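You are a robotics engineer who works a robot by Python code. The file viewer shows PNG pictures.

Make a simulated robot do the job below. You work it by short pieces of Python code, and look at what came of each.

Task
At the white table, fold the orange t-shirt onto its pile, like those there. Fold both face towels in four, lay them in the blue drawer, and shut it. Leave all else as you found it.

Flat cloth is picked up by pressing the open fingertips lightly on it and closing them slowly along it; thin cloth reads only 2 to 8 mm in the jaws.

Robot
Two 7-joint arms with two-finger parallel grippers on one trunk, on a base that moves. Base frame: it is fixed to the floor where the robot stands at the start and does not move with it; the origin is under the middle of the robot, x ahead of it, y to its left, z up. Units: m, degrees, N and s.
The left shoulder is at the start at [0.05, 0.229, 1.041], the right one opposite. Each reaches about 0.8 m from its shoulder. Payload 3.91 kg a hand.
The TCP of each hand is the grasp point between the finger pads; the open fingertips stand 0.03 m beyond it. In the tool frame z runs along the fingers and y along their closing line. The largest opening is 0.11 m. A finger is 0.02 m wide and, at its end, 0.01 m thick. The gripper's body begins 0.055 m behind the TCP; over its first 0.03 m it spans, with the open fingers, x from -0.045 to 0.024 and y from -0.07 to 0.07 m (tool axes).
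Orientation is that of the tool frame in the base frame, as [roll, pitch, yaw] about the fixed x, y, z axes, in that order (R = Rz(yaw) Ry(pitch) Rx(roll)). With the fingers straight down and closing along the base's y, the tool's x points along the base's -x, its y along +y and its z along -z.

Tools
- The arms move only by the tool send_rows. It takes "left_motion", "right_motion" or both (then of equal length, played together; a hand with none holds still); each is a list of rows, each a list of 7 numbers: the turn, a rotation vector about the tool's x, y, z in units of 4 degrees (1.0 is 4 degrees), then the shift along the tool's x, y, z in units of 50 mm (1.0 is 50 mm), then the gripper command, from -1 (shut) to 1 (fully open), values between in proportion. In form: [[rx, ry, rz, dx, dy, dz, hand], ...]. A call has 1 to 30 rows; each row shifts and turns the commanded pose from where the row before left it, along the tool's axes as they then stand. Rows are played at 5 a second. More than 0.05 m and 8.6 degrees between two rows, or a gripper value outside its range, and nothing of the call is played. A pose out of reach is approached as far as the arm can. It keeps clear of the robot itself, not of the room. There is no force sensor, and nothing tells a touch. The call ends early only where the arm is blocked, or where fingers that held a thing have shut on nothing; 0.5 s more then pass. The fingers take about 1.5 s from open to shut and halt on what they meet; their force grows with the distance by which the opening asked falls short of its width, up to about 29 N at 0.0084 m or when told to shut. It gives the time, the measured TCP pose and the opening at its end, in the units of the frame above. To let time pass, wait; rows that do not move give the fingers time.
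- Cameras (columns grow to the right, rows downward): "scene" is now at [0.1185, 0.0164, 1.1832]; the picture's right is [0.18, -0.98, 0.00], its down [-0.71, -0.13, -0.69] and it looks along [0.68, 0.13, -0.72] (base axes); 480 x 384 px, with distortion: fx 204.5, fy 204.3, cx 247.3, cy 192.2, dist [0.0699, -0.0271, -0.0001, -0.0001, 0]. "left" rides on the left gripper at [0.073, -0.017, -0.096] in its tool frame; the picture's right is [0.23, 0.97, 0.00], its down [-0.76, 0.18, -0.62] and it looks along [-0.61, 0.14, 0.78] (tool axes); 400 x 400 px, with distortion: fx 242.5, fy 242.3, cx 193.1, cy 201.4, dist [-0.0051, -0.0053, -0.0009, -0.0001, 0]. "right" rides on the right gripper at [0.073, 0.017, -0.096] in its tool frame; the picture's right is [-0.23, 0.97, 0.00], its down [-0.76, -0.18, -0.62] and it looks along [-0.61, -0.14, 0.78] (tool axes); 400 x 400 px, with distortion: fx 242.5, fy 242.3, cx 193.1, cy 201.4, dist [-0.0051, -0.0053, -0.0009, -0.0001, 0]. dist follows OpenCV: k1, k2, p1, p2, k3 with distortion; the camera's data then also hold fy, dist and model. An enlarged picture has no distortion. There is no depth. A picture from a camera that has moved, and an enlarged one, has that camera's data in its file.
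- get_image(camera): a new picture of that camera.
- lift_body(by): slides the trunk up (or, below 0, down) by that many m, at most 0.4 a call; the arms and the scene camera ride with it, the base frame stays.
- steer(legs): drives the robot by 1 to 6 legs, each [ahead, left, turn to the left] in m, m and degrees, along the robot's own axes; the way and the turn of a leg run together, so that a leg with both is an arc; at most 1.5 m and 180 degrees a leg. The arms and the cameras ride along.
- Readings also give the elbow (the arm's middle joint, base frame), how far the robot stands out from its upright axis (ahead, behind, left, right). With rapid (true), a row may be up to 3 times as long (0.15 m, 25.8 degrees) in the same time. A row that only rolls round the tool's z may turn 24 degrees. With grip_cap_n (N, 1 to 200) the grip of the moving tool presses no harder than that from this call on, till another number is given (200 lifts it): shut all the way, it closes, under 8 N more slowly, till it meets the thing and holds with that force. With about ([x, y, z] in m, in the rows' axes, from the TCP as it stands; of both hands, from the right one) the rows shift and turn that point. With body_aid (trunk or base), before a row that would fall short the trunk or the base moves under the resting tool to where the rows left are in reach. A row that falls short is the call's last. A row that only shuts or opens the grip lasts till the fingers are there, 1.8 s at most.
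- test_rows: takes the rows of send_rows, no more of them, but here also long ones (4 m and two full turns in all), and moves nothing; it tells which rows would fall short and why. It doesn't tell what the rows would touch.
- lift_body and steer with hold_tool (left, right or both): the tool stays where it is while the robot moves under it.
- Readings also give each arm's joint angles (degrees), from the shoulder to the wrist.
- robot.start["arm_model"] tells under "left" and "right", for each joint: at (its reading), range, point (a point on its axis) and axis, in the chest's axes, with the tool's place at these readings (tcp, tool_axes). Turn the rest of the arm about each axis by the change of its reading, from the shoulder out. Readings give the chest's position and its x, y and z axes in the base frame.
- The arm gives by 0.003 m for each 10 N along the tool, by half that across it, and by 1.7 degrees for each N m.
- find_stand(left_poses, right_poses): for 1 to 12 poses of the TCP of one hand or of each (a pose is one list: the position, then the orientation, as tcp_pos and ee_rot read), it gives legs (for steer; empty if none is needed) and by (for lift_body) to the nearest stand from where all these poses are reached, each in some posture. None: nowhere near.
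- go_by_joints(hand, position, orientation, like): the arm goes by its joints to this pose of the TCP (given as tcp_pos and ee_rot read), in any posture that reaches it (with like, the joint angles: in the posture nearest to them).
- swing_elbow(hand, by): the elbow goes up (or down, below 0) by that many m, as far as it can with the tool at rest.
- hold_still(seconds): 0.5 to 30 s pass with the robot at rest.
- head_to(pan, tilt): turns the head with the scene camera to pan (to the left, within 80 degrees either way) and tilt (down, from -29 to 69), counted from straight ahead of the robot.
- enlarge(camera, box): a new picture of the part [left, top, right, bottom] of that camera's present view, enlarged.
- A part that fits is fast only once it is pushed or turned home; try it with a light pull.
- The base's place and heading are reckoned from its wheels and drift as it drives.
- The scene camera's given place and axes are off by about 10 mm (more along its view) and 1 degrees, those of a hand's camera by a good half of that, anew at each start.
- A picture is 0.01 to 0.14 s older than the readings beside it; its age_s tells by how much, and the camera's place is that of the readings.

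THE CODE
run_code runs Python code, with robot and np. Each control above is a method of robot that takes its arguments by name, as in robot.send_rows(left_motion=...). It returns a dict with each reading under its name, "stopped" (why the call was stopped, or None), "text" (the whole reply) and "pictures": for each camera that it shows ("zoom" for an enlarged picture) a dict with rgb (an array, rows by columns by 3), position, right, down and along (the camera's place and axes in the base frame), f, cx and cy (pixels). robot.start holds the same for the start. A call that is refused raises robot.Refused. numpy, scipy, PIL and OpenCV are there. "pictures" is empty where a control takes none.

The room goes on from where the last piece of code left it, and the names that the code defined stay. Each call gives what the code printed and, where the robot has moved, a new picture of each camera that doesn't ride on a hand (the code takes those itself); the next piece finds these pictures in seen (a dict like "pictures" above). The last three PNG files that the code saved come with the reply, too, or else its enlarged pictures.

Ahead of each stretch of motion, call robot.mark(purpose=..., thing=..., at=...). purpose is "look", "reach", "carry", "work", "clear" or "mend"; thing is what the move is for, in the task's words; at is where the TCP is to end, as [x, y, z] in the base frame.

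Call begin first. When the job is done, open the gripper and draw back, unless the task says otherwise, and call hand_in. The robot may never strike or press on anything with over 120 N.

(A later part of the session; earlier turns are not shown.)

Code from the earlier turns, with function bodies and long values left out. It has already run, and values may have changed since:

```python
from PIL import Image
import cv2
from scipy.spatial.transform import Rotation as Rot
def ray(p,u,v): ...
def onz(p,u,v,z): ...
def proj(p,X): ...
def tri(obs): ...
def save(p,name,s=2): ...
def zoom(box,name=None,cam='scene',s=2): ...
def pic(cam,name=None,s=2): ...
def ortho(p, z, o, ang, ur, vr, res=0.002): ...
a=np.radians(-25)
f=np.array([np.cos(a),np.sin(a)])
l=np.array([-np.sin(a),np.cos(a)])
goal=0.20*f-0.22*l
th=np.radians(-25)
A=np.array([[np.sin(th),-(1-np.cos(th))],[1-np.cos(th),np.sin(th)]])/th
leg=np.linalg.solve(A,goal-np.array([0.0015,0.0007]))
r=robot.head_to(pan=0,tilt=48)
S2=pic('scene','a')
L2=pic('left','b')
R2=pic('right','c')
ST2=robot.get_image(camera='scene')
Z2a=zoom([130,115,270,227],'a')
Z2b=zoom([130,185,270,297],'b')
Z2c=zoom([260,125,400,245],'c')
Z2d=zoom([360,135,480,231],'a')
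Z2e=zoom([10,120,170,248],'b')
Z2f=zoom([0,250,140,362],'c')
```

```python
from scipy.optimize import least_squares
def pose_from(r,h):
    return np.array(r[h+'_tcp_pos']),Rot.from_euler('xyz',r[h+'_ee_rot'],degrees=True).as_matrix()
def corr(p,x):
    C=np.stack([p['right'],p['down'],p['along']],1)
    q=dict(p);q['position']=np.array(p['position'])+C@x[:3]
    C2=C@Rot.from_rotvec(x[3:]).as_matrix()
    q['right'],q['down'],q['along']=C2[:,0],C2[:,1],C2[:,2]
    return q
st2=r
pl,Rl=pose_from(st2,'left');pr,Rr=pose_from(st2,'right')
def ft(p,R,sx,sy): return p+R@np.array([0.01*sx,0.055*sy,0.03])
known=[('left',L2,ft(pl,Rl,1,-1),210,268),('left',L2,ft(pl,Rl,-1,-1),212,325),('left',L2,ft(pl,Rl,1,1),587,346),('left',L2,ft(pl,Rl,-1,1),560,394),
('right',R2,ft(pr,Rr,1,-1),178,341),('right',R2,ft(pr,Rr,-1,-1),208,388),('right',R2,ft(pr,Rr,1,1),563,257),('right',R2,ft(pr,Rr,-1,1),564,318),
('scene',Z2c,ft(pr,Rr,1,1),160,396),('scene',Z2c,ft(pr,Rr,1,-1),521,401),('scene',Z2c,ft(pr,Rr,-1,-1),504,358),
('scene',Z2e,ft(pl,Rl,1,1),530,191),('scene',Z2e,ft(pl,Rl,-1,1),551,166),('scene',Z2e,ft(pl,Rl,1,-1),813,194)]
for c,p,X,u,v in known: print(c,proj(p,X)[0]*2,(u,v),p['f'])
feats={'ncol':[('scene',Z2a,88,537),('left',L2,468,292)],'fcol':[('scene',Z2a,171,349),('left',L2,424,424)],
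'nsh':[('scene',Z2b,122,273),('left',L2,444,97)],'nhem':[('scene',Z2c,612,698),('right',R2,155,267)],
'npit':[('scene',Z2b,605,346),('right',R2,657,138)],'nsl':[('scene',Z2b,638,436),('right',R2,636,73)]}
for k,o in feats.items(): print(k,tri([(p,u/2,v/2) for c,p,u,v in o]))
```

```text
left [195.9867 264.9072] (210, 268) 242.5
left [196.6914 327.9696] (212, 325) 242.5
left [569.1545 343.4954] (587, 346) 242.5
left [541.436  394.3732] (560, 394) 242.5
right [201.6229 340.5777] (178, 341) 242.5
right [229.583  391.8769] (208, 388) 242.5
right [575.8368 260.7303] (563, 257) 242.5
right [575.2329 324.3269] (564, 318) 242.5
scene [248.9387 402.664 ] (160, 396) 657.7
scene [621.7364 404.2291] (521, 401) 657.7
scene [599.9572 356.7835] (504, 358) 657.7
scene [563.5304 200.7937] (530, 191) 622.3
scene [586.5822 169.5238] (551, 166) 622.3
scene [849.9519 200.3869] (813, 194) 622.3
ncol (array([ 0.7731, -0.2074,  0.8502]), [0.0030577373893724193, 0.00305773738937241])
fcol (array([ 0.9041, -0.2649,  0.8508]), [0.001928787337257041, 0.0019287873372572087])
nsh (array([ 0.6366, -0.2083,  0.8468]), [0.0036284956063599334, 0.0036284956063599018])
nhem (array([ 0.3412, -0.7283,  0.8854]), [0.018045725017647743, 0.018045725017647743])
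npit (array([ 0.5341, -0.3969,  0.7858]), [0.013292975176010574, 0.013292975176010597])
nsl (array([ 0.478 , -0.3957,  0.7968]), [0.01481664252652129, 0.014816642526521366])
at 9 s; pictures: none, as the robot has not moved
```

```python
ci={'scene':0,'left':1,'right':2}
def ba(known,feats,free={},extra=None,verbose=True):
    names=list(feats);fn=list(free)
    def unpack(x):
        return x[:18].reshape(3,6),x[18],x[19:25].reshape(2,3),x[25:25+2*len(names)].reshape(-1,2),x[25+2*len(names):].reshape(-1,3)
    def res(x):
        cam,z,dh,F,G=unpack(x);out=[]
        def cc(c,p):
            q=corr(p,cam[ci[c]])
            return q
        for c,p,X,u,v,*h in known:
            q=cc(c,p)
            XX=X+(dh[h[0]] if h else 0)
            d=np.linalg.norm(X-q['position'])
            e=(proj(q,XX)[0]-np.array([u,v])/2)/p['f']
            out+=list(e/np.hypot(0.002,0.001/d))
        for k,P in list(zip(names,[np.r_[a,z] for a in F]))+list(zip(fn,G)):
            for c,p,u,v in (feats[k] if k in feats else free[k]):
                q=cc(c,p)
                if c!='scene' and p.get('st',2)==2: q['position']=q['position']+dh[ci[c]-1]
                out+=list((proj(q,P)[0]-np.array([u,v])/2)/p['f']/(0.002 if c=='scene' else 0.004))
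        out+=list(cam[0]/np.array([.01,.01,.015,.0175,.0175,.0175]))
        for i in (1,2): out+=list(cam[i]/np.array([.006,.006,.009,.01,.01,.01]))
        out+=list(dh.ravel()/0.0025)
        if extra: out+=extra(cam,z,dh,dict(zip(names,F)),dict(zip(fn,G)))
        return np.array(out)
    x0=np.r_[np.zeros(18),0.83,np.zeros(6),np.concatenate([onz(feats[k][0][1],feats[k][0][2]/2,feats[k][0][3]/2,0.83)[:2] for k in names]),
             np.concatenate([tri([(p,u/2,v/2) for c,p,u,v in free[k]])[0] for k in fn]) if fn else []]
    s=least_squares(res,x0);cov=np.linalg.inv(s.jac.T@s.jac)
    cam,z,dh,F,G=unpack(s.x)
    if verbose: print('cost',s.cost,'z',z,np.sqrt(cov[18,18]));print(cam);print(dh);print(np.round(s.fun,1))
    return cam,z,dh,dict(zip(names,F)),dict(zip(fn,G))
known2=[k if k[0]!='scene' else k+((1,) if k[1] is Z2c else (0,)) for k in known]
W0=np.array([0.0877,-0.2839]);Wa=np.radians(-24.5)
def RW(): return np.array([[np.cos(Wa),-np.sin(Wa),0],[np.sin(Wa),np.cos(Wa),0],[0,0,1]])
def toW(X): return (np.array(X)-np.r_[W0,0])@RW()
def frW(X): return np.array(X)@RW().T+np.r_[W0,0]
def extra(cam,z,dh,F,G):
    # parallel table edges, parallel shirt sides
    g=lambda p,u,v:toW(onz(corr(p,cam[0]),u/2,v/2,z))
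    ang=lambda a,b:np.arctan((b[0]-a[0])/(b[1]-a[1]))
    a1=ang(g(Z2b,605,346),g(Z2c,612,698));a2=ang(g(Z2a,662,189),g(Z2c,130,117))
    w1=np.linalg.norm(g(Z2a,88,537)-g(Z2b,282,638));w2=np.linalg.norm(g(Z2a,171,349)-g(Z2a,522,84))
    return [(a1-a2)/0.01,(w1-w2)/0.005]
CAM,zt,dh,F,G=ba(known2,feats,extra=extra)
for k in F: print(k,toW(np.r_[F[k],zt]))
```

```text
cost 10.323497449745036 z 0.8219928421317568 0.005182259189947968
[[ 0.0159  0.0021 -0.0139 -0.0003  0.0129 -0.009 ]
 [-0.0037 -0.0002  0.0017  0.0018 -0.0075  0.0013]
 [ 0.0042 -0.0002  0.0043 -0.0036  0.006   0.0012]]
[[-0.0003 -0.0011 -0.0006]
 [ 0.0011  0.0019  0.0004]]
[ 0.4 -0.8 -0.3  1.2  0.3 -0.7 -0.4  0.4  0.1 -1.   0.2  0.8 -0.  -0.6
 -0.3  0.8  0.8  0.2 -0.1  0.2 -0.3 -0.5 -0.2  0.6  0.5 -1.1 -0.5  0.5
  0.   0.   0.   0.  -0.4 -0.3 -0.5 -0.3  0.2  0.1  0.2  0.1 -0.   0.2
  0.   0.2  0.1 -0.3  0.1 -0.3  0.   0.2  0.1  0.2  1.6  0.2 -0.9 -0.
  0.7 -0.5 -0.6 -0.   0.2  0.2 -0.7  0.1  0.7 -0.   0.5 -0.4  0.6  0.1
 -0.1 -0.4 -0.3  0.4  0.7  0.2 -1.4 -0.6]
ncol [0.6072 0.3512 0.822 ]
fcol [0.7601 0.3529 0.822 ]
nsh [0.4741 0.2898 0.822 ]
nhem [ 0.4421 -0.3474  0.822 ]
npit [0.4375 0.062  0.822 ]
nsl [0.393 0.044 0.822]
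at 9 s; pictures: none, as the robot has not moved
```

```python
def C(p,cam='scene'): return corr(p,CAM[ci[cam]])
def G2(p,u,v,z=None,cam='scene',s=2): return toW(onz(C(p,cam),u/s,v/s,ZT if z is None else z))
ZT=0.820
def top(ps,xr=(0.2,1.15),yr=(-1.0,0.95),res=0.002,z=None,name='a',grid=0.1,pts=[]):
    z=ZT if z is None else z
    Fx=np.arange(xr[1],xr[0],-res);Ly=np.arange(yr[1],yr[0],-res)
    X=np.stack(np.broadcast_arrays(Fx[:,None],Ly[None,:],z),-1).reshape(-1,3)
    out=np.zeros((len(Fx),len(Ly),3),np.uint8)
    for e in ps:
        p,cam=e if isinstance(e,tuple) else (e,'scene')
        q=C(p,cam);Xb=frW(X)
        uv=proj(q,Xb).reshape(len(Fx),len(Ly),2).astype(np.float32)
        D=Xb-q['position'];dz=D@q['along'];ok=((dz>0)&(np.linalg.norm(D,axis=1)<2.2*dz)).reshape(len(Fx),len(Ly))
        h,w=p['rgb'].shape[:2]
        m=ok&(uv[...,0]>=0)&(uv[...,0]<w-1)&(uv[...,1]>=0)&(uv[...,1]<h-1)
        out[m]=cv2.remap(p['rgb'],uv[...,0],uv[...,1],cv2.INTER_CUBIC)[m]
    raw=out.copy()
    if grid:
        ov=out.copy()
        for x in np.arange(np.ceil(xr[0]/grid)*grid,xr[1],grid):
            r_=int(round((xr[1]-x)/res));cv2.line(ov,(0,r_),(out.shape[1],r_),(0,0,255),1)
        for y in np.arange(np.ceil(yr[0]/grid)*grid,yr[1],grid):
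            c_=int(round((yr[1]-y)/res));cv2.line(ov,(c_,0),(c_,out.shape[0]),(0,0,255),1)
        out=cv2.addWeighted(out,0.75,ov,0.25,0)
        for x in np.arange(np.ceil(xr[0]/grid)*grid,xr[1],grid):
            cv2.putText(out,'%.2f'%x,(2,int(round((xr[1]-x)/res))-2),0,0.4,(0,0,160),1,cv2.LINE_AA)
        for y in np.arange(np.ceil(yr[0]/grid)*grid,yr[1],grid):
            cv2.putText(out,'%.2f'%y,(int(round((yr[1]-y)/res))+2,12),0,0.4,(0,0,160),1,cv2.LINE_AA)
    for P in pts: cv2.circle(out,(int(round((yr[1]-P[1])/res)),int(round((xr[1]-P[0])/res))),4,(0,255,255),1,cv2.LINE_AA)
    if name: Image.fromarray(out).save(name+'.png')
    return raw
_=top([S2,Z2a,Z2b,Z2c,Z2d,Z2e],res=0.0015)
for n,(p,u,v) in dict(ncol=(Z2a,88,537),fcol=(Z2a,171,349),nneck=(Z2a,108,558),fneck=(Z2a,205,333),nsh=(Z2b,122,273),fsh=(Z2a,320,218),ntip=(Z2b,282,638),ftip=(Z2a,522,84),nsl=(Z2b,638,436),fsl=(Z2a,691,149),npit=(Z2b,605,346),fpit=(Z2a,662,189),nhem=(Z2c,612,698),fside=(Z2c,130,117),hem2=(Z2c,428,220),edge1=(Z2b,0,648),edge2=(Z2b,950,644),edge3=(Z2f,0,219),edge4=(S2,940,558),back=(Z2a,900,88),backl=(Z2e,402,36),left=(Z2e,0,432),right=(Z2d,958,392),right2=(Z2d,553,0)).items():
    print(n,G2(p,u,v))
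for z in [0.82,0.835,0.85,0.86,0.87]:
    print(z,[G2(Z2d,u,v,z)[:2] for u,v in [(103,143),(176,120),(434,117),(590,135),(425,615),(940,628),(366,645),(84,200)]])
```

```text
ncol [0.6091 0.3526 0.82  ]
fcol [0.7617 0.3532 0.82  ]
nneck [0.5944 0.3373 0.82  ]
fneck [0.7769 0.3369 0.82  ]
nsh [0.4756 0.2913 0.82  ]
fsh [0.8962 0.2933 0.82  ]
ntip [0.3084 0.1767 0.82  ]
ftip [1.0677 0.18   0.82  ]
nsl [0.3943 0.0443 0.82  ]
fsl [0.9835 0.0489 0.82  ]
npit [0.4382 0.0624 0.82  ]
fpit [0.934  0.0665 0.82  ]
nhem [ 0.4435 -0.3486  0.82  ]
fside [ 0.9337 -0.1525  0.82  ]
hem2 [ 0.8163 -0.3469  0.82  ]
edge1 [0.3044 0.2844 0.82  ]
edge2 [ 0.3067 -0.0842  0.82  ]
edge3 [0.3019 0.6132 0.82  ]
edge4 [ 0.314  -0.6198  0.82  ]
back [ 1.0687 -0.105   0.82  ]
backl [1.0613 0.8156 0.82  ]
left [0.6111 0.8167 0.82  ]
right [ 0.6719 -0.9227  0.82  ]
right2 [ 1.0135 -0.9227  0.82  ]
0.82 [array([ 0.8628, -0.5791]), array([ 0.8849, -0.6299]), array([ 0.8905, -0.7817]), array([ 0.875, -0.863]), array([ 0.5343, -0.5868]), array([ 0.5292, -0.8075]), array([ 0.5183, -0.5531]), array([ 0.8123, -0.5485])]
0.835 [array([ 0.8429, -0.5642]), array([ 0.8644, -0.6137]), array([ 0.8698, -0.7615]), array([ 0.8548, -0.8407]), array([ 0.523 , -0.5718]), array([ 0.5181, -0.7867]), array([ 0.5074, -0.5389]), array([ 0.7937, -0.5345])]
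0.85 [array([ 0.8229, -0.5494]), array([ 0.8439, -0.5976]), array([ 0.8491, -0.7413]), array([ 0.8345, -0.8184]), array([ 0.5118, -0.5567]), array([ 0.5069, -0.7658]), array([ 0.4966, -0.5248]), array([ 0.7751, -0.5204])]
0.86 [array([ 0.8096, -0.5395]), array([ 0.8302, -0.5868]), array([ 0.8353, -0.7279]), array([ 0.821 , -0.8035]), array([ 0.5042, -0.5467]), array([ 0.4995, -0.7519]), array([ 0.4894, -0.5153]), array([ 0.7627, -0.5111])]
0.87 [array([ 0.7963, -0.5296]), array([ 0.8165, -0.576 ]), array([ 0.8216, -0.7144]), array([ 0.8075, -0.7886]), array([ 0.4967, -0.5367]), array([ 0.4921, -0.738 ]), array([ 0.4821, -0.5059]), array([ 0.7503, -0.5017])]
at 9 s; pictures: a.png
```

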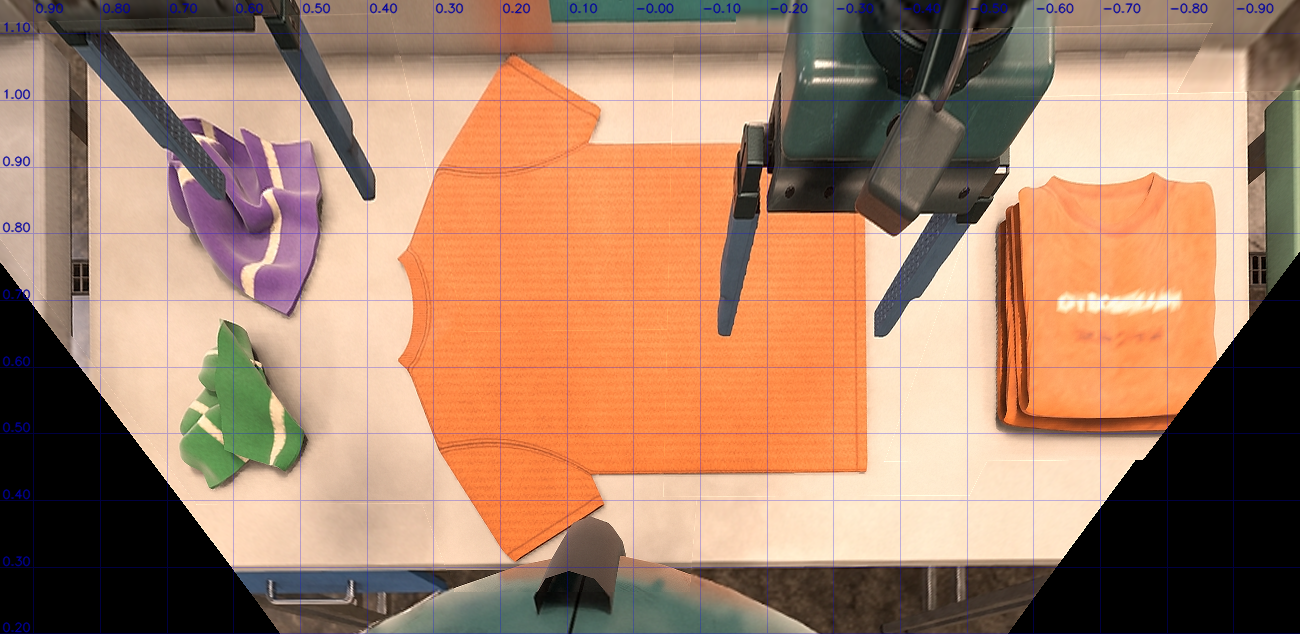

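```python
AM=robot.start['arm_model']
def fk(h,q,all=False):
    m=AM[h];R=np.eye(3);t=np.zeros(3);pts=[]
    for i in range(7):
        p=np.array(m['point'][i]);pts.append(R@p+t)
        Ri=Rot.from_rotvec(np.array(m['axis'][i])/np.linalg.norm(m['axis'][i])*np.radians(q[i]-m['at'][i])).as_matrix()
        t=t+R@(p-Ri@p);R=R@Ri
    P=R@np.array(m['tcp'])+t;RR=R@np.array(m['tool_axes']).T
    return (P,RR,np.array(pts)) if all else (P,RR)
def ik(h,P,R,q0,w=2e-5):
    rg=np.array(AM[h]['range']);q0=np.clip(q0,rg[:,0]+2,rg[:,1]-2)
    def res(q):
        p,r_=fk(h,q);return np.r_[p-P,0.2*Rot.from_matrix(r_@R.T).as_rotvec(),w*(q-q0)]
    s=least_squares(res,q0,bounds=(rg[:,0]+1,rg[:,1]-1));return s.x,np.linalg.norm(s.fun[:6])
def ori(yaw=0,lean=0,ldir=0):
    # W frame. yaw 0: closing along y, camera on the robot's side. lean: fingers point toward direction ldir by that angle
    R=Rot.from_euler('z',yaw,degrees=True).as_matrix()@np.diag([-1.,1,-1])
    ax=np.array([np.sin(np.radians(ldir)),-np.cos(np.radians(ldir)),0])
    return Rot.from_rotvec(ax*np.radians(lean)).as_matrix()@R
STATE=dict(st2)
CMD={};GR={'left':0.11,'right':0.11}
def meas(h):
    p,R=pose_from(STATE,h);return toW(p),RW().T@R
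def sync(hs=('left','right')):
    for h in hs: CMD[h]=meas(h)
sync()
def chestW():
    return toW(STATE['chest position']),RW().T@np.array(STATE['chest axes']).T
def ikW(h,P,R,q0=None,base=None):
    c,A=chestW()
    if base is not None: c=np.array(base[:3]);A=Rot.from_euler('z',base[3],degrees=True).as_matrix()
    q,e=ik(h,A.T@(np.array(P)-c),A.T@R,np.array(STATE[h+'_joint angles']) if q0 is None else q0)
    return np.round(q),round(e,4),np.round(c+A@fk(h,q,True)[2][3],3)
print(CMD,chestW())
print(fk('left',STATE['left_joint angles']))
for h,P in [('left',[0.34,0.177,0.85]),('right',[0.47,-0.33,0.85])]:
    for y in (-90,0,90):
        print(h,y,ikW(h,P,ori(y)))
print(max(np.linalg.norm(fk('left',[90,0,0,e,0,0,0],True)[2][5]-np.array(AM['left']['point'][1])) for e in range(2,40)),[round(np.linalg.norm(fk('left',[90,0,0,e,0,0,0],True)[2][5]-np.array(AM['left']['point'][1])),3) for e in (2,10,20,30,40,144)])
for pos in ([1.04,0.18,0.85],[0.8,0.18,0.85]):
    print(robot.find_stand(left_poses=[[*map(float,frW(pos)),180,0,180-24.5]])['text'])
```

```text
{'left': (array([0.5132, 0.2654, 1.1155]), array([[-1.    ,  0.0035, -0.0018],
       [ 0.0035,  1.    , -0.0035],
       [ 0.0017, -0.0035, -1.    ]])), 'right': (array([ 0.3934, -0.1406,  1.1265]), array([[-1.   ,  0.007, -0.007],
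       [ 0.007,  1.   ,  0.   ],
       [ 0.007, -0.   , -1.   ]]))} (array([-0.0008, -0.0001,  1.2399]), array([[ 1.    ,  0.0009,  0.    ],
       [-0.0009,  1.    ,  0.    ],
       [ 0.    ,  0.    ,  1.    ]]))
(array([ 0.5141,  0.2668, -0.1245]), array([[-1.    ,  0.0007, -0.0013],
       [ 0.0007,  1.    , -0.0029],
       [ 0.0013, -0.0029, -1.    ]]))
left -90 (array([  99.,   28., -146.,  118., -115.,   42., -171.]), np.float64(0.0109), array([0.327, 0.366, 1.269]))
left 0 (array([  70.,   47., -108.,  116., -118.,   69., -103.]), np.float64(0.0), array([0.26 , 0.442, 1.158]))
left 90 (array([  60.,   48.,  -95.,  116., -121.,   75.,  -17.]), np.float64(0.0), array([0.24 , 0.447, 1.128]))
right -90 (array([  68.,   54.,  -96.,   85., -102.,   66.,  -56.]), np.float64(0.0), array([ 0.234, -0.467,  1.165]))
right 0 (array([  71.,   53., -100.,   85., -100.,   64., -145.]), np.float64(0.0), array([ 0.237, -0.467,  1.173]))
right 90 (array([  96.,   45., -146.,  103., -134.,   38., -171.]), np.float64(0.0904), array([ 0.278, -0.439,  1.246]))
0.6112461941547689 [np.float64(0.611), np.float64(0.611), np.float64(0.608), np.float64(0.599), np.float64(0.587), np.float64(0.227)]
legs: None
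by: None
legs: [[0.075, 0.075, 0.0], [0.0, 0.0, -60.0]]
by: -0.2
at 9 s; pictures: scene
```

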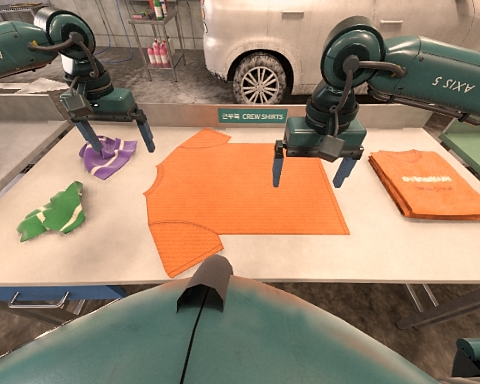

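```python
def bpose(P,R): return [*map(float,frW(P)),*map(float,Rot.from_matrix(RW()@R).as_euler('xyz',degrees=True))]
for xl,xr in [(0.66,0.66),(0.70,0.70),(0.73,0.73),(0.76,0.76),(0.8,0.8),(0.80,0.67),(0.76,0.63)]:
    t=robot.find_stand(left_poses=[bpose([xl,0.18,0.85],ori(90))],right_poses=[bpose([xr,-0.33,0.85],ori(-90))])['text']
    print(xl,xr,t.replace('\n',' '))
for pos in ([-0.9,0.18,0.85],[-1.5,0.18,0.85]):
    print(robot.find_stand(left_poses=[bpose(pos,ori(0))])['text'])
```

```text
0.66 0.66 legs: [[0.15, 0.0, 0.0]] by: -0.1
0.7 0.7 legs: [[0.15, -0.075, 0.0]] by: -0.2
0.73 0.73 legs: [[0.15, -0.075, 0.0]] by: -0.2
0.76 0.76 legs: [[0.15, -0.075, 0.0]] by: -0.2
0.8 0.8 legs: None by: None
0.8 0.67 legs: None by: None
0.76 0.63 legs: [[0.15, 0.0, 0.0]] by: -0.2
legs: [[-0.525, 0.0, 0.0]]
by: 0.0
legs: None
by: None
at 9 s; pictures: scene
```

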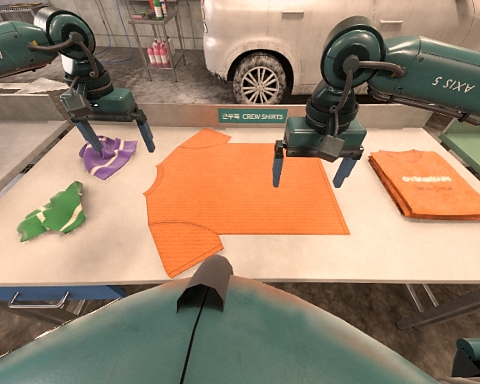

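```python
from scipy.interpolate import PchipInterpolator, CubicSpline
from scipy.spatial.transform import Slerp
def plan(wps,v=0.04,w=7.0,ease=True,nmin=1):
    # wps: {hand:[(pos,R,gap),...]} equal lengths; None keeps the value before
    full={}
    for h,L in wps.items():
        cur=[np.array(CMD[h][0]),CMD[h][1],GR[h]];F=[tuple(cur)]
        for e in L:
            e=list(e)+[None]*(3-len(e))
            cur=[np.array(e[0],float) if e[0] is not None else cur[0],e[1] if e[1] is not None else cur[1],e[2] if e[2] is not None else cur[2]];F.append(tuple(cur))
        full[h]=F
    n=len(next(iter(full.values())))
    vs=np.broadcast_to(v,(n-1,))
    d=[max(max(np.linalg.norm(F[i+1][0]-F[i][0])/vs[i],np.degrees(Rot.from_matrix(F[i][1].T@F[i+1][1]).magnitude())/w,abs(F[i+1][2]-F[i][2])/0.02,1e-3) for F in full.values()) for i in range(n-1)]
    T=np.r_[0,np.cumsum(d)]
    N=max(nmin,int(np.ceil(T[-1]+(1.5 if ease else 0))))
    while True:
        wt=np.ones(N)
        if ease and N>=4: wt[0]=wt[-1]=0.45; wt[1]=wt[-2]=0.8
        s=np.r_[0,np.cumsum(wt)];s=np.clip(s/s[-1]*T[-1],0,T[-1])
        out={};ok=True
        for h,F in full.items():
            P=PchipInterpolator(T,np.array([f[0] for f in F]))(s)
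            R=Slerp(T,Rot.from_matrix(np.array([f[1] for f in F])))(s).as_matrix()
            g=np.interp(s,T,[f[2] for f in F]);rows=[]
            for k in range(N):
                rv=np.degrees(Rot.from_matrix(R[k].T@R[k+1]).as_rotvec());dp=R[k].T@(P[k+1]-P[k])
                if np.linalg.norm(rv)>8.5 or np.linalg.norm(dp)>0.0495: ok=False
                rows.append([*map(float,rv/4),*map(float,dp/0.05),float(np.clip(g[k+1]/0.055-1,-1,1))])
            out[h]=(rows,P[1:],R[1:],g[1:])
        if ok: return out
        N+=1
def show():
    for h in ('left','right'):
        p,R=meas(h)
        print(h,'at',p,'err',np.round((p-CMD[h][0])*1000,1),'rot err %.1f'%np.degrees(Rot.from_matrix(R.T@CMD[h][1]).magnitude()),'gap',STATE[h+'_finger_gap'],'q',STATE[h+'_joint angles'],'elb',toW(STATE[h+'_elbow']))
    print('t',STATE['t'],'chest',chestW()[0],'stopped',STATE['stopped'])
def test(wps,**k):
    o=plan(wps,**k);N=len(next(iter(o.values()))[0]);st=int(np.ceil(N/30))
    if st>1:
        o2={}
        for h,(rows,P,R,g) in o.items():
            idx=list(range(N-1,-1,-st))[::-1];p0,R0=CMD[h];rr=[]
            for i in idx:
                rr.append([*map(float,np.degrees(Rot.from_matrix(R0.T@R[i]).as_rotvec())/4),*map(float,R0.T@(P[i]-p0)/0.05),rows[i][6]]);p0,R0=P[i],R[i]
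            o2[h]=(rr,)
        o=o2
    t=robot.test_rows(**{h+'_motion':o[h][0] for h in o})['text'];print(N,'rows:',t);return t
def go(wps,v=0.04,w=7.0,ease=True,nmin=1,quiet=False,**kw):
    global STATE
    o=plan(wps,v,w,ease,nmin);N=len(next(iter(o.values()))[0])
    for a in range(0,N,30):
        b=min(N,a+30)
        r=robot.send_rows(**{h+'_motion':o[h][0][a:b] for h in o},**kw);STATE=dict(r)
        for h in o: CMD[h]=(o[h][1][b-1],o[h][2][b-1]);GR[h]=float(o[h][3][b-1])
        if r['stopped']:
            print('STOPPED',r['text']);show();sync(list(o));return False
    if not quiet: show()
    return True
def mark(purpose,thing,P): robot.mark(purpose=purpose,thing=thing,at=[round(float(x),3) for x in frW(P)])
ZC=ZT+0.03
wp={'left':[([0.37,0.18,1.0],ori(70),0.07),([0.351,0.168,ZC+0.07],ori(90),0.05)],'right':[([0.47,-0.31,1.0],ori(-70),0.07),([0.48,-0.333,ZC+0.07],ori(-90),0.05)]}
test(wp)
mark('reach','orange t-shirt: near sleeve tip and hem corner',[0.351,0.168,ZC])
go(wp)
L3=pic('left','b');R3=pic('right','c');S3=pic('scene','a');st3=STATE
```

```text
15 rows: every row is in reach
left at [0.3507 0.168  0.9195] err [-0.3 -0.  -0.5] rot err 0.2 gap 0.0497 q [83.9, 46.6, -110.1, 121.3, -107.2, 71.6, -11.5] elb [0.2743 0.4403 1.2101]
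right at [ 0.4792 -0.3331  0.9199] err [-0.8 -0.1 -0.1] rot err 0.2 gap 0.0497 q [76.3, 56.7, -94.6, 89.4, -97.7, 74.0, -55.7] elb [ 0.2302 -0.4778  1.1949]
t 12.7 chest [-0.001  -0.0004  1.2411] stopped None
at 13 s; pictures: scene, b.png, c.png, a.png
```

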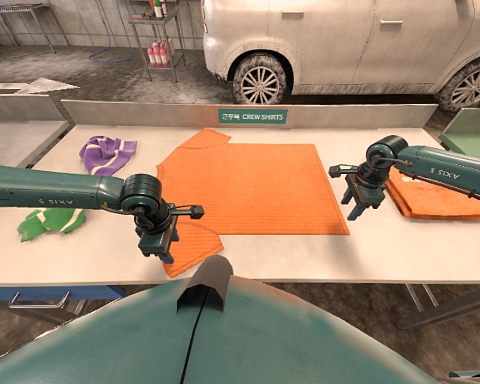

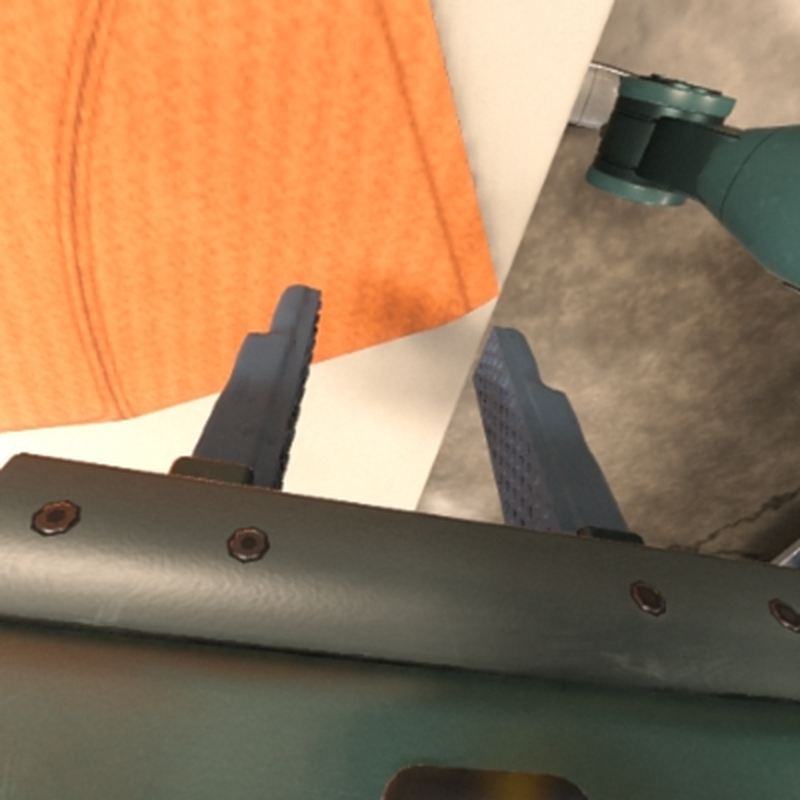

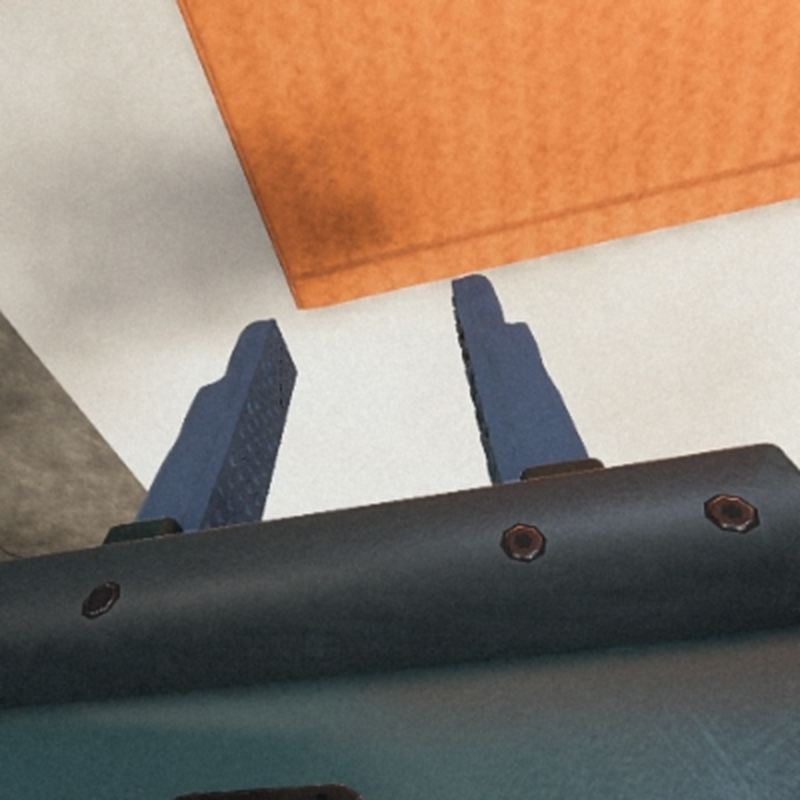

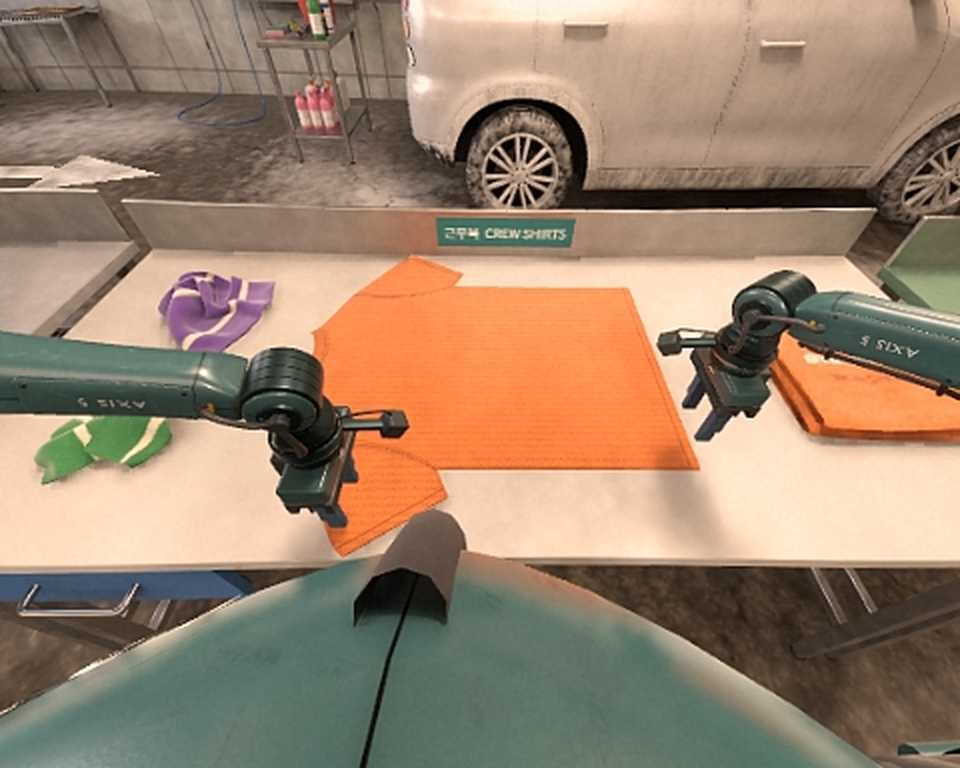

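```python
L3['st']=3;R3['st']=3
feats['nsh'].append(('left',L3,130,418));feats['nhem'].append(('right',R3,300,309));feats['ntip']=[('scene',Z2b,282,638),('left',L3,498,295)]
CAM,zt,dh,F,G=ba(known2,feats,extra=extra)
for k in F: print(k,toW(np.r_[F[k],zt]))
print(G2(L3,498,295,zt,'left'),G2(R3,300,309,zt,'right'),G2(L3,420,505,zt,'left'),G2(L3,612,0,zt,'left'),G2(R3,0,313,zt,'right'))
print(toW(tri([(C(L2,'left'),444/2,97/2),(C(L3,'left'),130/2,418/2)])[0]),toW(tri([(C(R2,'right'),155/2,267/2),(C(R3,'right'),150,309/2)])[0]))
```

```text
cost 14.86055712110819 z 0.8172172462204236 0.002734168980390497
[[ 0.0137 -0.0012 -0.0204 -0.01    0.0178 -0.0112]
 [-0.0032  0.0009  0.0012  0.0097 -0.0107  0.0013]
 [ 0.0051  0.0005  0.0041  0.002   0.0005 -0.0021]]
[[-0.0012  0.0013 -0.001 ]
 [-0.0011  0.0013  0.0021]]
[ 0.7 -0.6  0.   1.4  0.  -0.6 -0.6  0.6  0.3 -1.1  0.4  0.8 -0.1 -0.4
 -0.3  1.1  1.5  0.1 -0.6  0.2 -0.7 -0.4 -0.   0.5  0.6 -1.3 -0.6  0.7
  0.1  0.   0.1  0.  -0.5 -0.5 -0.5 -0.5  0.5  0.8  0.5  0.1 -0.5  0.1
  0.3  0.  -0.4  0.5 -0.1 -0.5  0.2 -0.4  0.1 -0.4  0.1  0.2  0.1  0.1
 -0.7 -0.   0.  -0.6  1.4 -0.1 -1.4 -0.6  1.  -0.6 -0.5  0.2  0.1  1.
 -1.1  0.1  0.8  0.1  0.5  0.2  0.1 -0.2 -0.5  0.5 -0.4 -0.4  0.5  0.8
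 -1.  -0.3]
ncol [0.6048 0.3528 0.8172]
fcol [0.7578 0.3536 0.8172]
nsh [0.4703 0.2914 0.8172]
nhem [ 0.4403 -0.3552  0.8172]
npit [0.4351 0.0617 0.8172]
nsl [0.39   0.0437 0.8172]
ntip [0.3037 0.1787 0.8172]
[0.3035 0.1793 0.8172] [ 0.4403 -0.3557  0.8172] [0.2998 0.3235 0.8172] [0.3044 0.0762 0.8172] [ 0.3073 -0.3264  0.8172]
[0.471  0.2908 0.817 ] [ 0.4406 -0.3546  0.8174]
at 13 s; pictures: none, as the robot has not moved
```

```python
ZT=0.817;ZC=ZT+0.03
PL=np.array([0.347,0.170]);PR=np.array([0.477,-0.339])
go({'left':[([*PL,ZC+0.02],),([*PL,ZC+0.001],)],'right':[([*PR,ZC+0.02],),([*PR,ZC+0.001],)]},v=[0.03,0.01])
go({'left':[([*PL,ZC-0.003],)],'right':[([*PR,ZC-0.003],)]},v=0.003,ease=False)
L4=pic('left','b');R4=pic('right','c')
```

```text
left at [0.3474 0.1701 0.8519] err [0.4 0.1 3.9] rot err 0.0 gap 0.0497 q [75.5, 43.8, -113.1, 114.4, -115.2, 65.4, -11.7] elb [0.2757 0.43   1.174 ]
right at [ 0.476  -0.339   0.8484] err [-1.  -0.   0.4] rot err 0.2 gap 0.0497 q [68.7, 53.1, -96.2, 82.2, -100.5, 65.6, -57.9] elb [ 0.2363 -0.465   1.166 ]
t 14.2 chest [-0.0016 -0.0003  1.2412] stopped None
left at [0.3475 0.17   0.8517] err [0.5 0.  7.7] rot err 0.1 gap 0.0497 q [75.4, 43.8, -113.0, 114.1, -115.0, 65.4, -11.9] elb [0.2764 0.429  1.1739]
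right at [ 0.4763 -0.339   0.848 ] err [-0.7 -0.   4. ] rot err 0.2 gap 0.0497 q [68.6, 52.9, -96.2, 81.9, -100.6, 65.5, -58.0] elb [ 0.2364 -0.4648  1.165 ]
t 14.7 chest [-0.0025 -0.0003  1.2414] stopped None
at 15 s; pictures: scene, b.png, c.png
```

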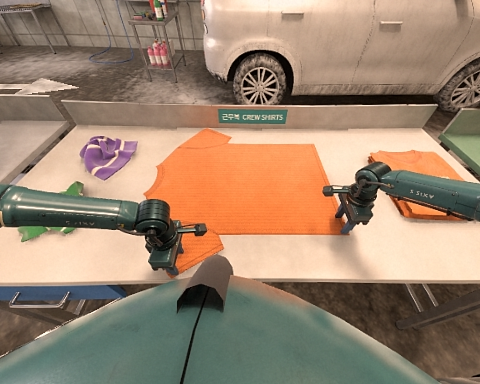

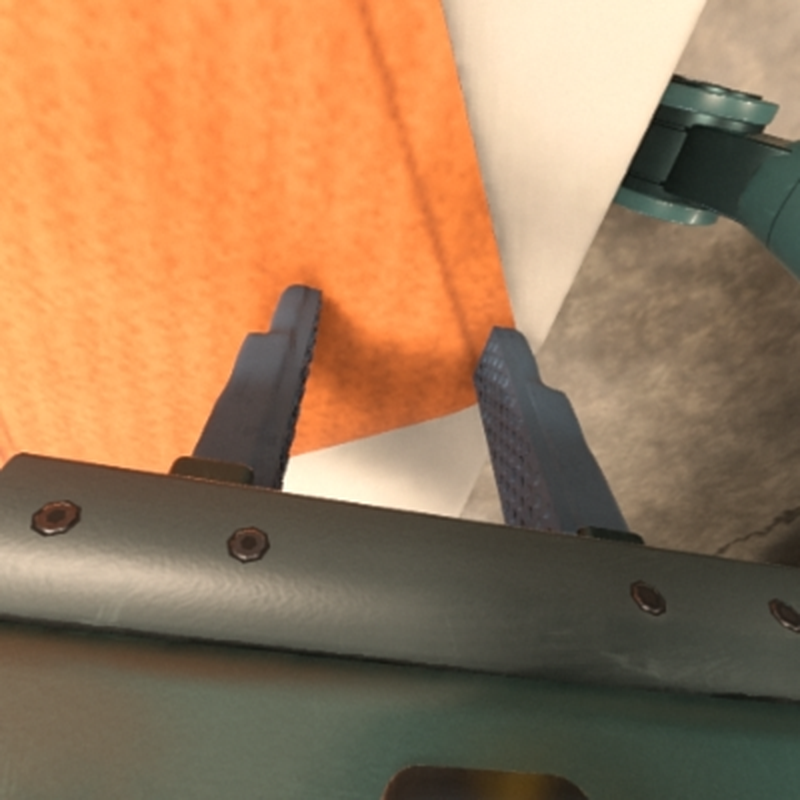

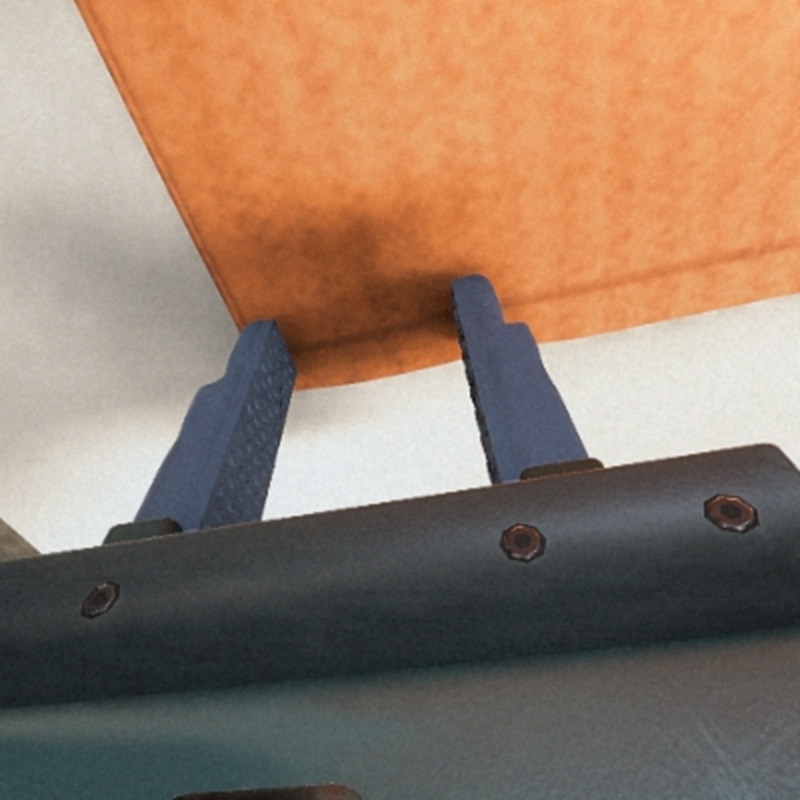

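```python
def grip(goal,step=0.006,**kw):
    # goal: {hand:gap}; slow close in steps
    global STATE
    n=max(1,max(int(np.ceil(abs(max(g,0.014)-max(GR[h],0.014))/step)) for h,g in goal.items()))
    rows={}
    for h,g in goal.items():
        seq=list(np.linspace(max(GR[h],0.014),max(g,0.014),n+1)[1:]) if (GR[h]>0.014 or g>0.014) else [g]*n
        if min(goal.values())<0.014: seq.append(g)
        rows[h+'_motion']=[[0,0,0,0,0,0,float(np.clip(s/0.055-1,-1,1))] for s in seq];GR[h]=g
    STATE=dict(robot.send_rows(**rows,**kw));show()
mark('work','orange t-shirt: pinch near side',[*PL,0.85])
go({'left':[([*PL,0.8498],)],'right':[([*PR,0.8462],)]},v=0.01,ease=False)
grip({'left':0,'right':0})
L5=pic('left','b');R5=pic('right','c')
```

```text
left at [0.3474 0.17   0.8521] err [ 0.4 -0.   2.3] rot err 0.1 gap 0.0497 q [75.5, 43.9, -113.0, 114.5, -115.1, 65.6, -11.7] elb [0.2758 0.43   1.174 ]
right at [ 0.4764 -0.339   0.8481] err [-0.6  0.   1.9] rot err 0.3 gap 0.0497 q [68.7, 53.1, -96.1, 82.2, -100.6, 65.7, -57.9] elb [ 0.2364 -0.4648  1.165 ]
t 15.5 chest [-0.0015 -0.0003  1.241 ] stopped None
left at [0.3473 0.1692 0.852 ] err [ 0.3 -0.8  2.2] rot err 0.3 gap 0.0049 q [75.3, 44.0, -112.9, 114.6, -115.5, 65.3, -11.4] elb [0.2754 0.4309 1.1739]
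right at [ 0.4767 -0.339   0.8484] err [-0.3 -0.   2.2] rot err 0.4 gap 0.0063 q [68.7, 53.0, -96.1, 82.1, -100.7, 65.6, -58.1] elb [ 0.2364 -0.4648  1.165 ]
t 23.5 chest [-0.0017 -0.0003  1.2414] stopped None
at 24 s; pictures: scene, b.png, c.png
```

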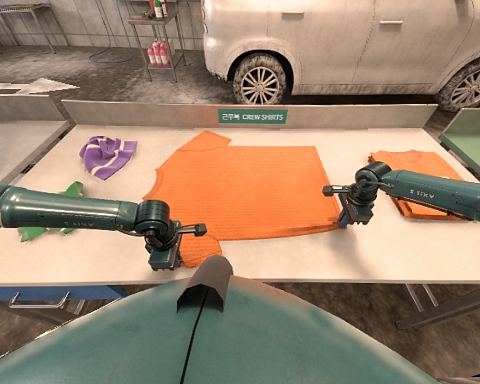

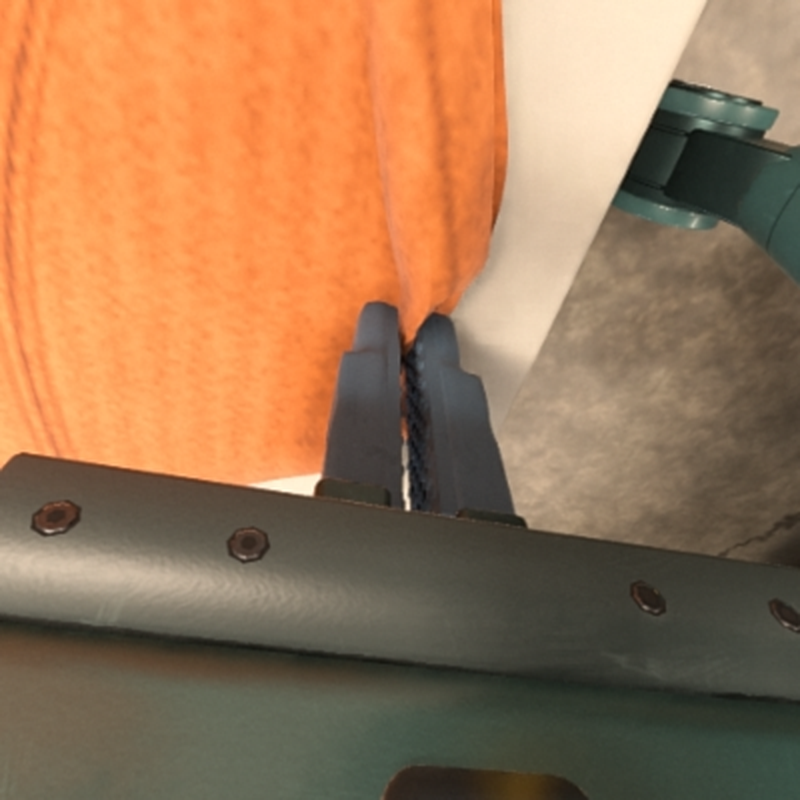

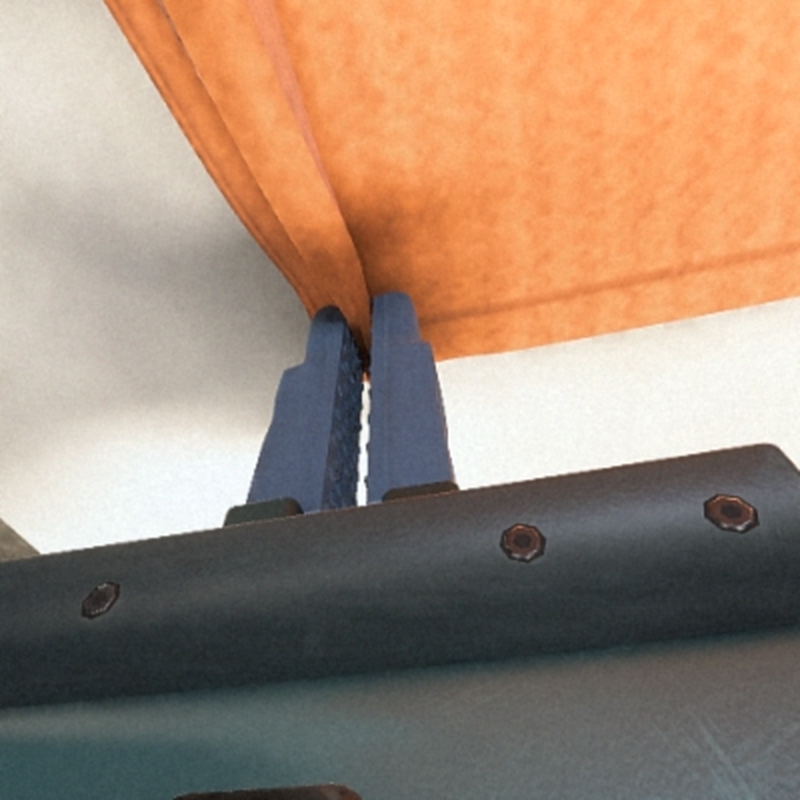

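```python
for dx in (0.10,0.13,0.16,0.21):
    test({'left':[([PL[0]-0.01,PL[1],0.875],),([PL[0]-dx,PL[1],0.90],)],'right':[([PR[0]-0.01,PR[1],0.87],),([PR[0]-dx,PR[1],0.88],)]},v=0.025)
    print(ikW('left',[PL[0]-dx,PL[1],0.90],ori(90)))
Z=zoom([240,170,380,282],'a');Z=zoom([130,200,250,296],'b')
_=top([pic('scene')],res=0.0015,name='c')
```

```text
7 rows: every row is in reach
(array([  76.,   51., -114.,  138., -124.,   74.,    4.]), np.float64(0.0), array([0.251, 0.456, 1.181]))
8 rows: every row is in reach
(array([  73.,   51., -116.,  143., -129.,   77.,    9.]), np.float64(0.0), array([0.246, 0.458, 1.171]))
9 rows: left hand would fall short: row 8, 9 (row 8: joint 4 at its end (1 is at the shoulder); short by 0.005 m and 0.0 degrees; the last pose is in reach with the trunk moved by -0.35 m; with body_aid the robot looks for a place from which the rows are in reach)
(array([  76.,   47., -123.,  143., -129.,   74.,   15.]), np.float64(0.0149), array([0.265, 0.442, 1.176]))
11 rows: left hand would fall short: row 9, 10, 11 (row 9: joint 4 at its end (1 is at the shoulder); short by 0.027 m and 0.0 degrees; no clear posture reaches the last pose from here; it does with the base -0.071 m ahead and 0.071 to the left; it does with the tool turned by [-11.0, 28.0, 0.0] degrees about the base axes; with body_aid the robot looks for a place from which the rows are in reach)
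(array([  79.,   34., -134.,  143., -131.,   71.,   29.]), np.float64(0.0397), array([0.306, 0.391, 1.178]))
at 24 s; pictures: scene, a.png, b.png, c.png
```

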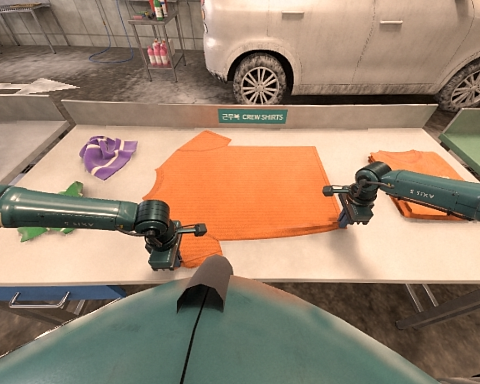

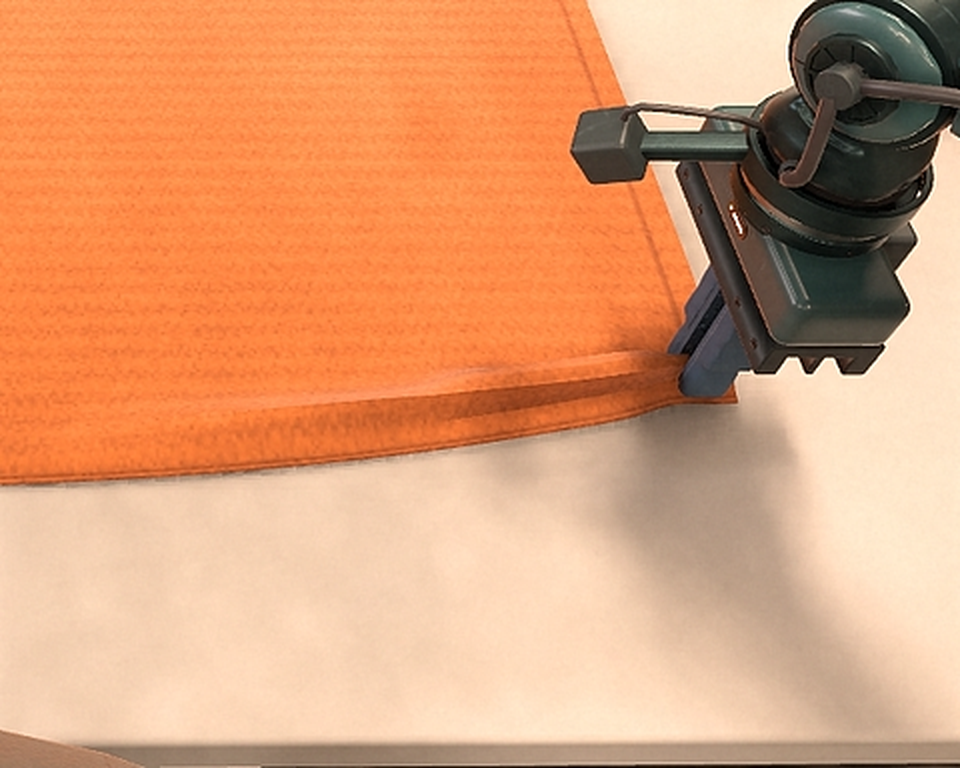

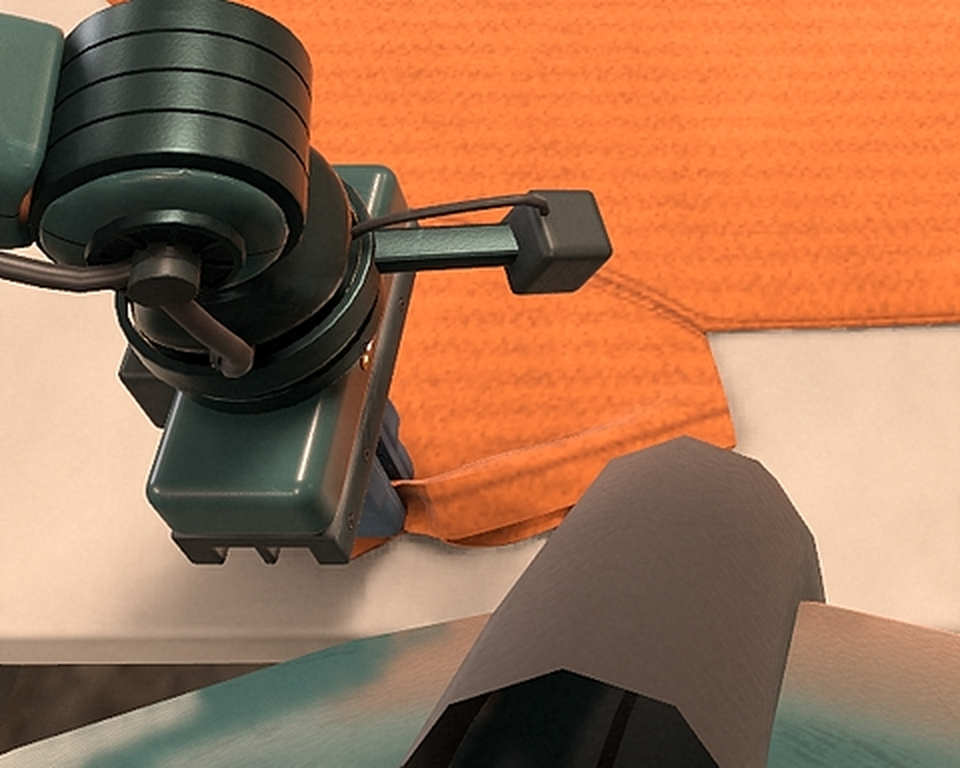

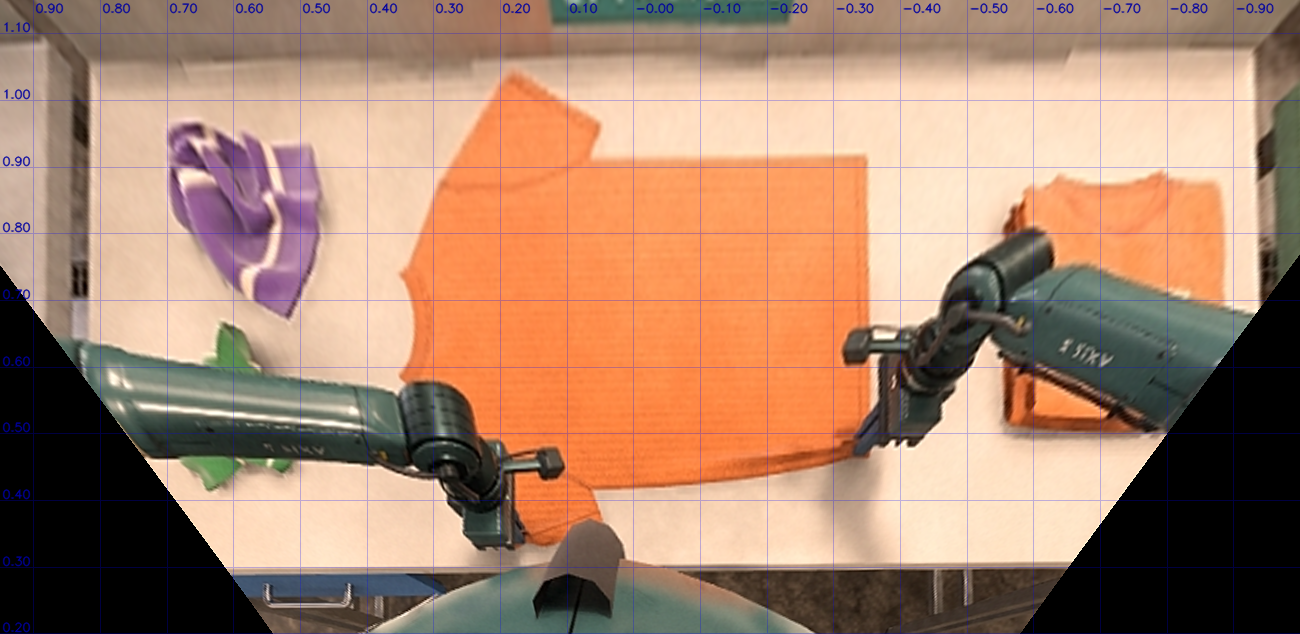

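```python
def after_base(r,hold=()):
    global STATE
    STATE=dict(r);sync();show();print(r['robot x, y, heading'],r['trunk travel left (down, up)'])
mark('work','orange t-shirt: draw it into reach',[PL[0]-0.21,PL[1],0.89])
go({'left':[([PL[0]-0.01,PL[1],0.87],),([PL[0]-0.12,PL[1],0.89],)],'right':[([PR[0]-0.01,PR[1],0.865],),([PR[0]-0.12,PR[1],0.875],)]},v=0.02)
if min(STATE['left_finger_gap'],STATE['right_finger_gap'])>0.002:
    after_base(robot.steer(legs=[[-0.09,0,0]]))
S=pic('scene','a');_=top([S],res=0.0015,name='c',xr=(0.1,1.1))
```

```text
left at [0.2265 0.1699 0.8901] err [-0.5 -0.1  0.1] rot err 0.3 gap 0.0035 q [74.6, 50.0, -118.1, 140.2, -128.4, 73.9, 8.5] elb [0.2525 0.4546 1.1741]
right at [ 0.3564 -0.3387  0.8753] err [-0.6  0.3  0.3] rot err 0.2 gap 0.0035 q [68.2, 72.1, -99.1, 112.8, -108.9, 65.7, -44.9] elb [ 0.153  -0.5183  1.1951]
t 25.7 chest [-0.001  -0.0002  1.24  ] stopped None
left at [0.1377 0.1702 0.8901] err [0. 0. 0.] rot err 0.0 gap 0.0035 q [74.6, 50.0, -118.0, 140.0, -128.3, 73.9, 8.4] elb [0.163  0.4556 1.1741]
right at [ 0.2671 -0.3385  0.875 ] err [0. 0. 0.] rot err 0.0 gap 0.0035 q [68.3, 72.0, -99.1, 112.7, -108.8, 65.7, -45.0] elb [ 0.0649 -0.5179  1.195 ]
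t 27.4 chest [-0.0904  0.0004  1.2399] stopped None
[0.005, -0.2441, -24.5] [-0.46, 0.043]
at 28 s; pictures: scene, a.png, c.png
```

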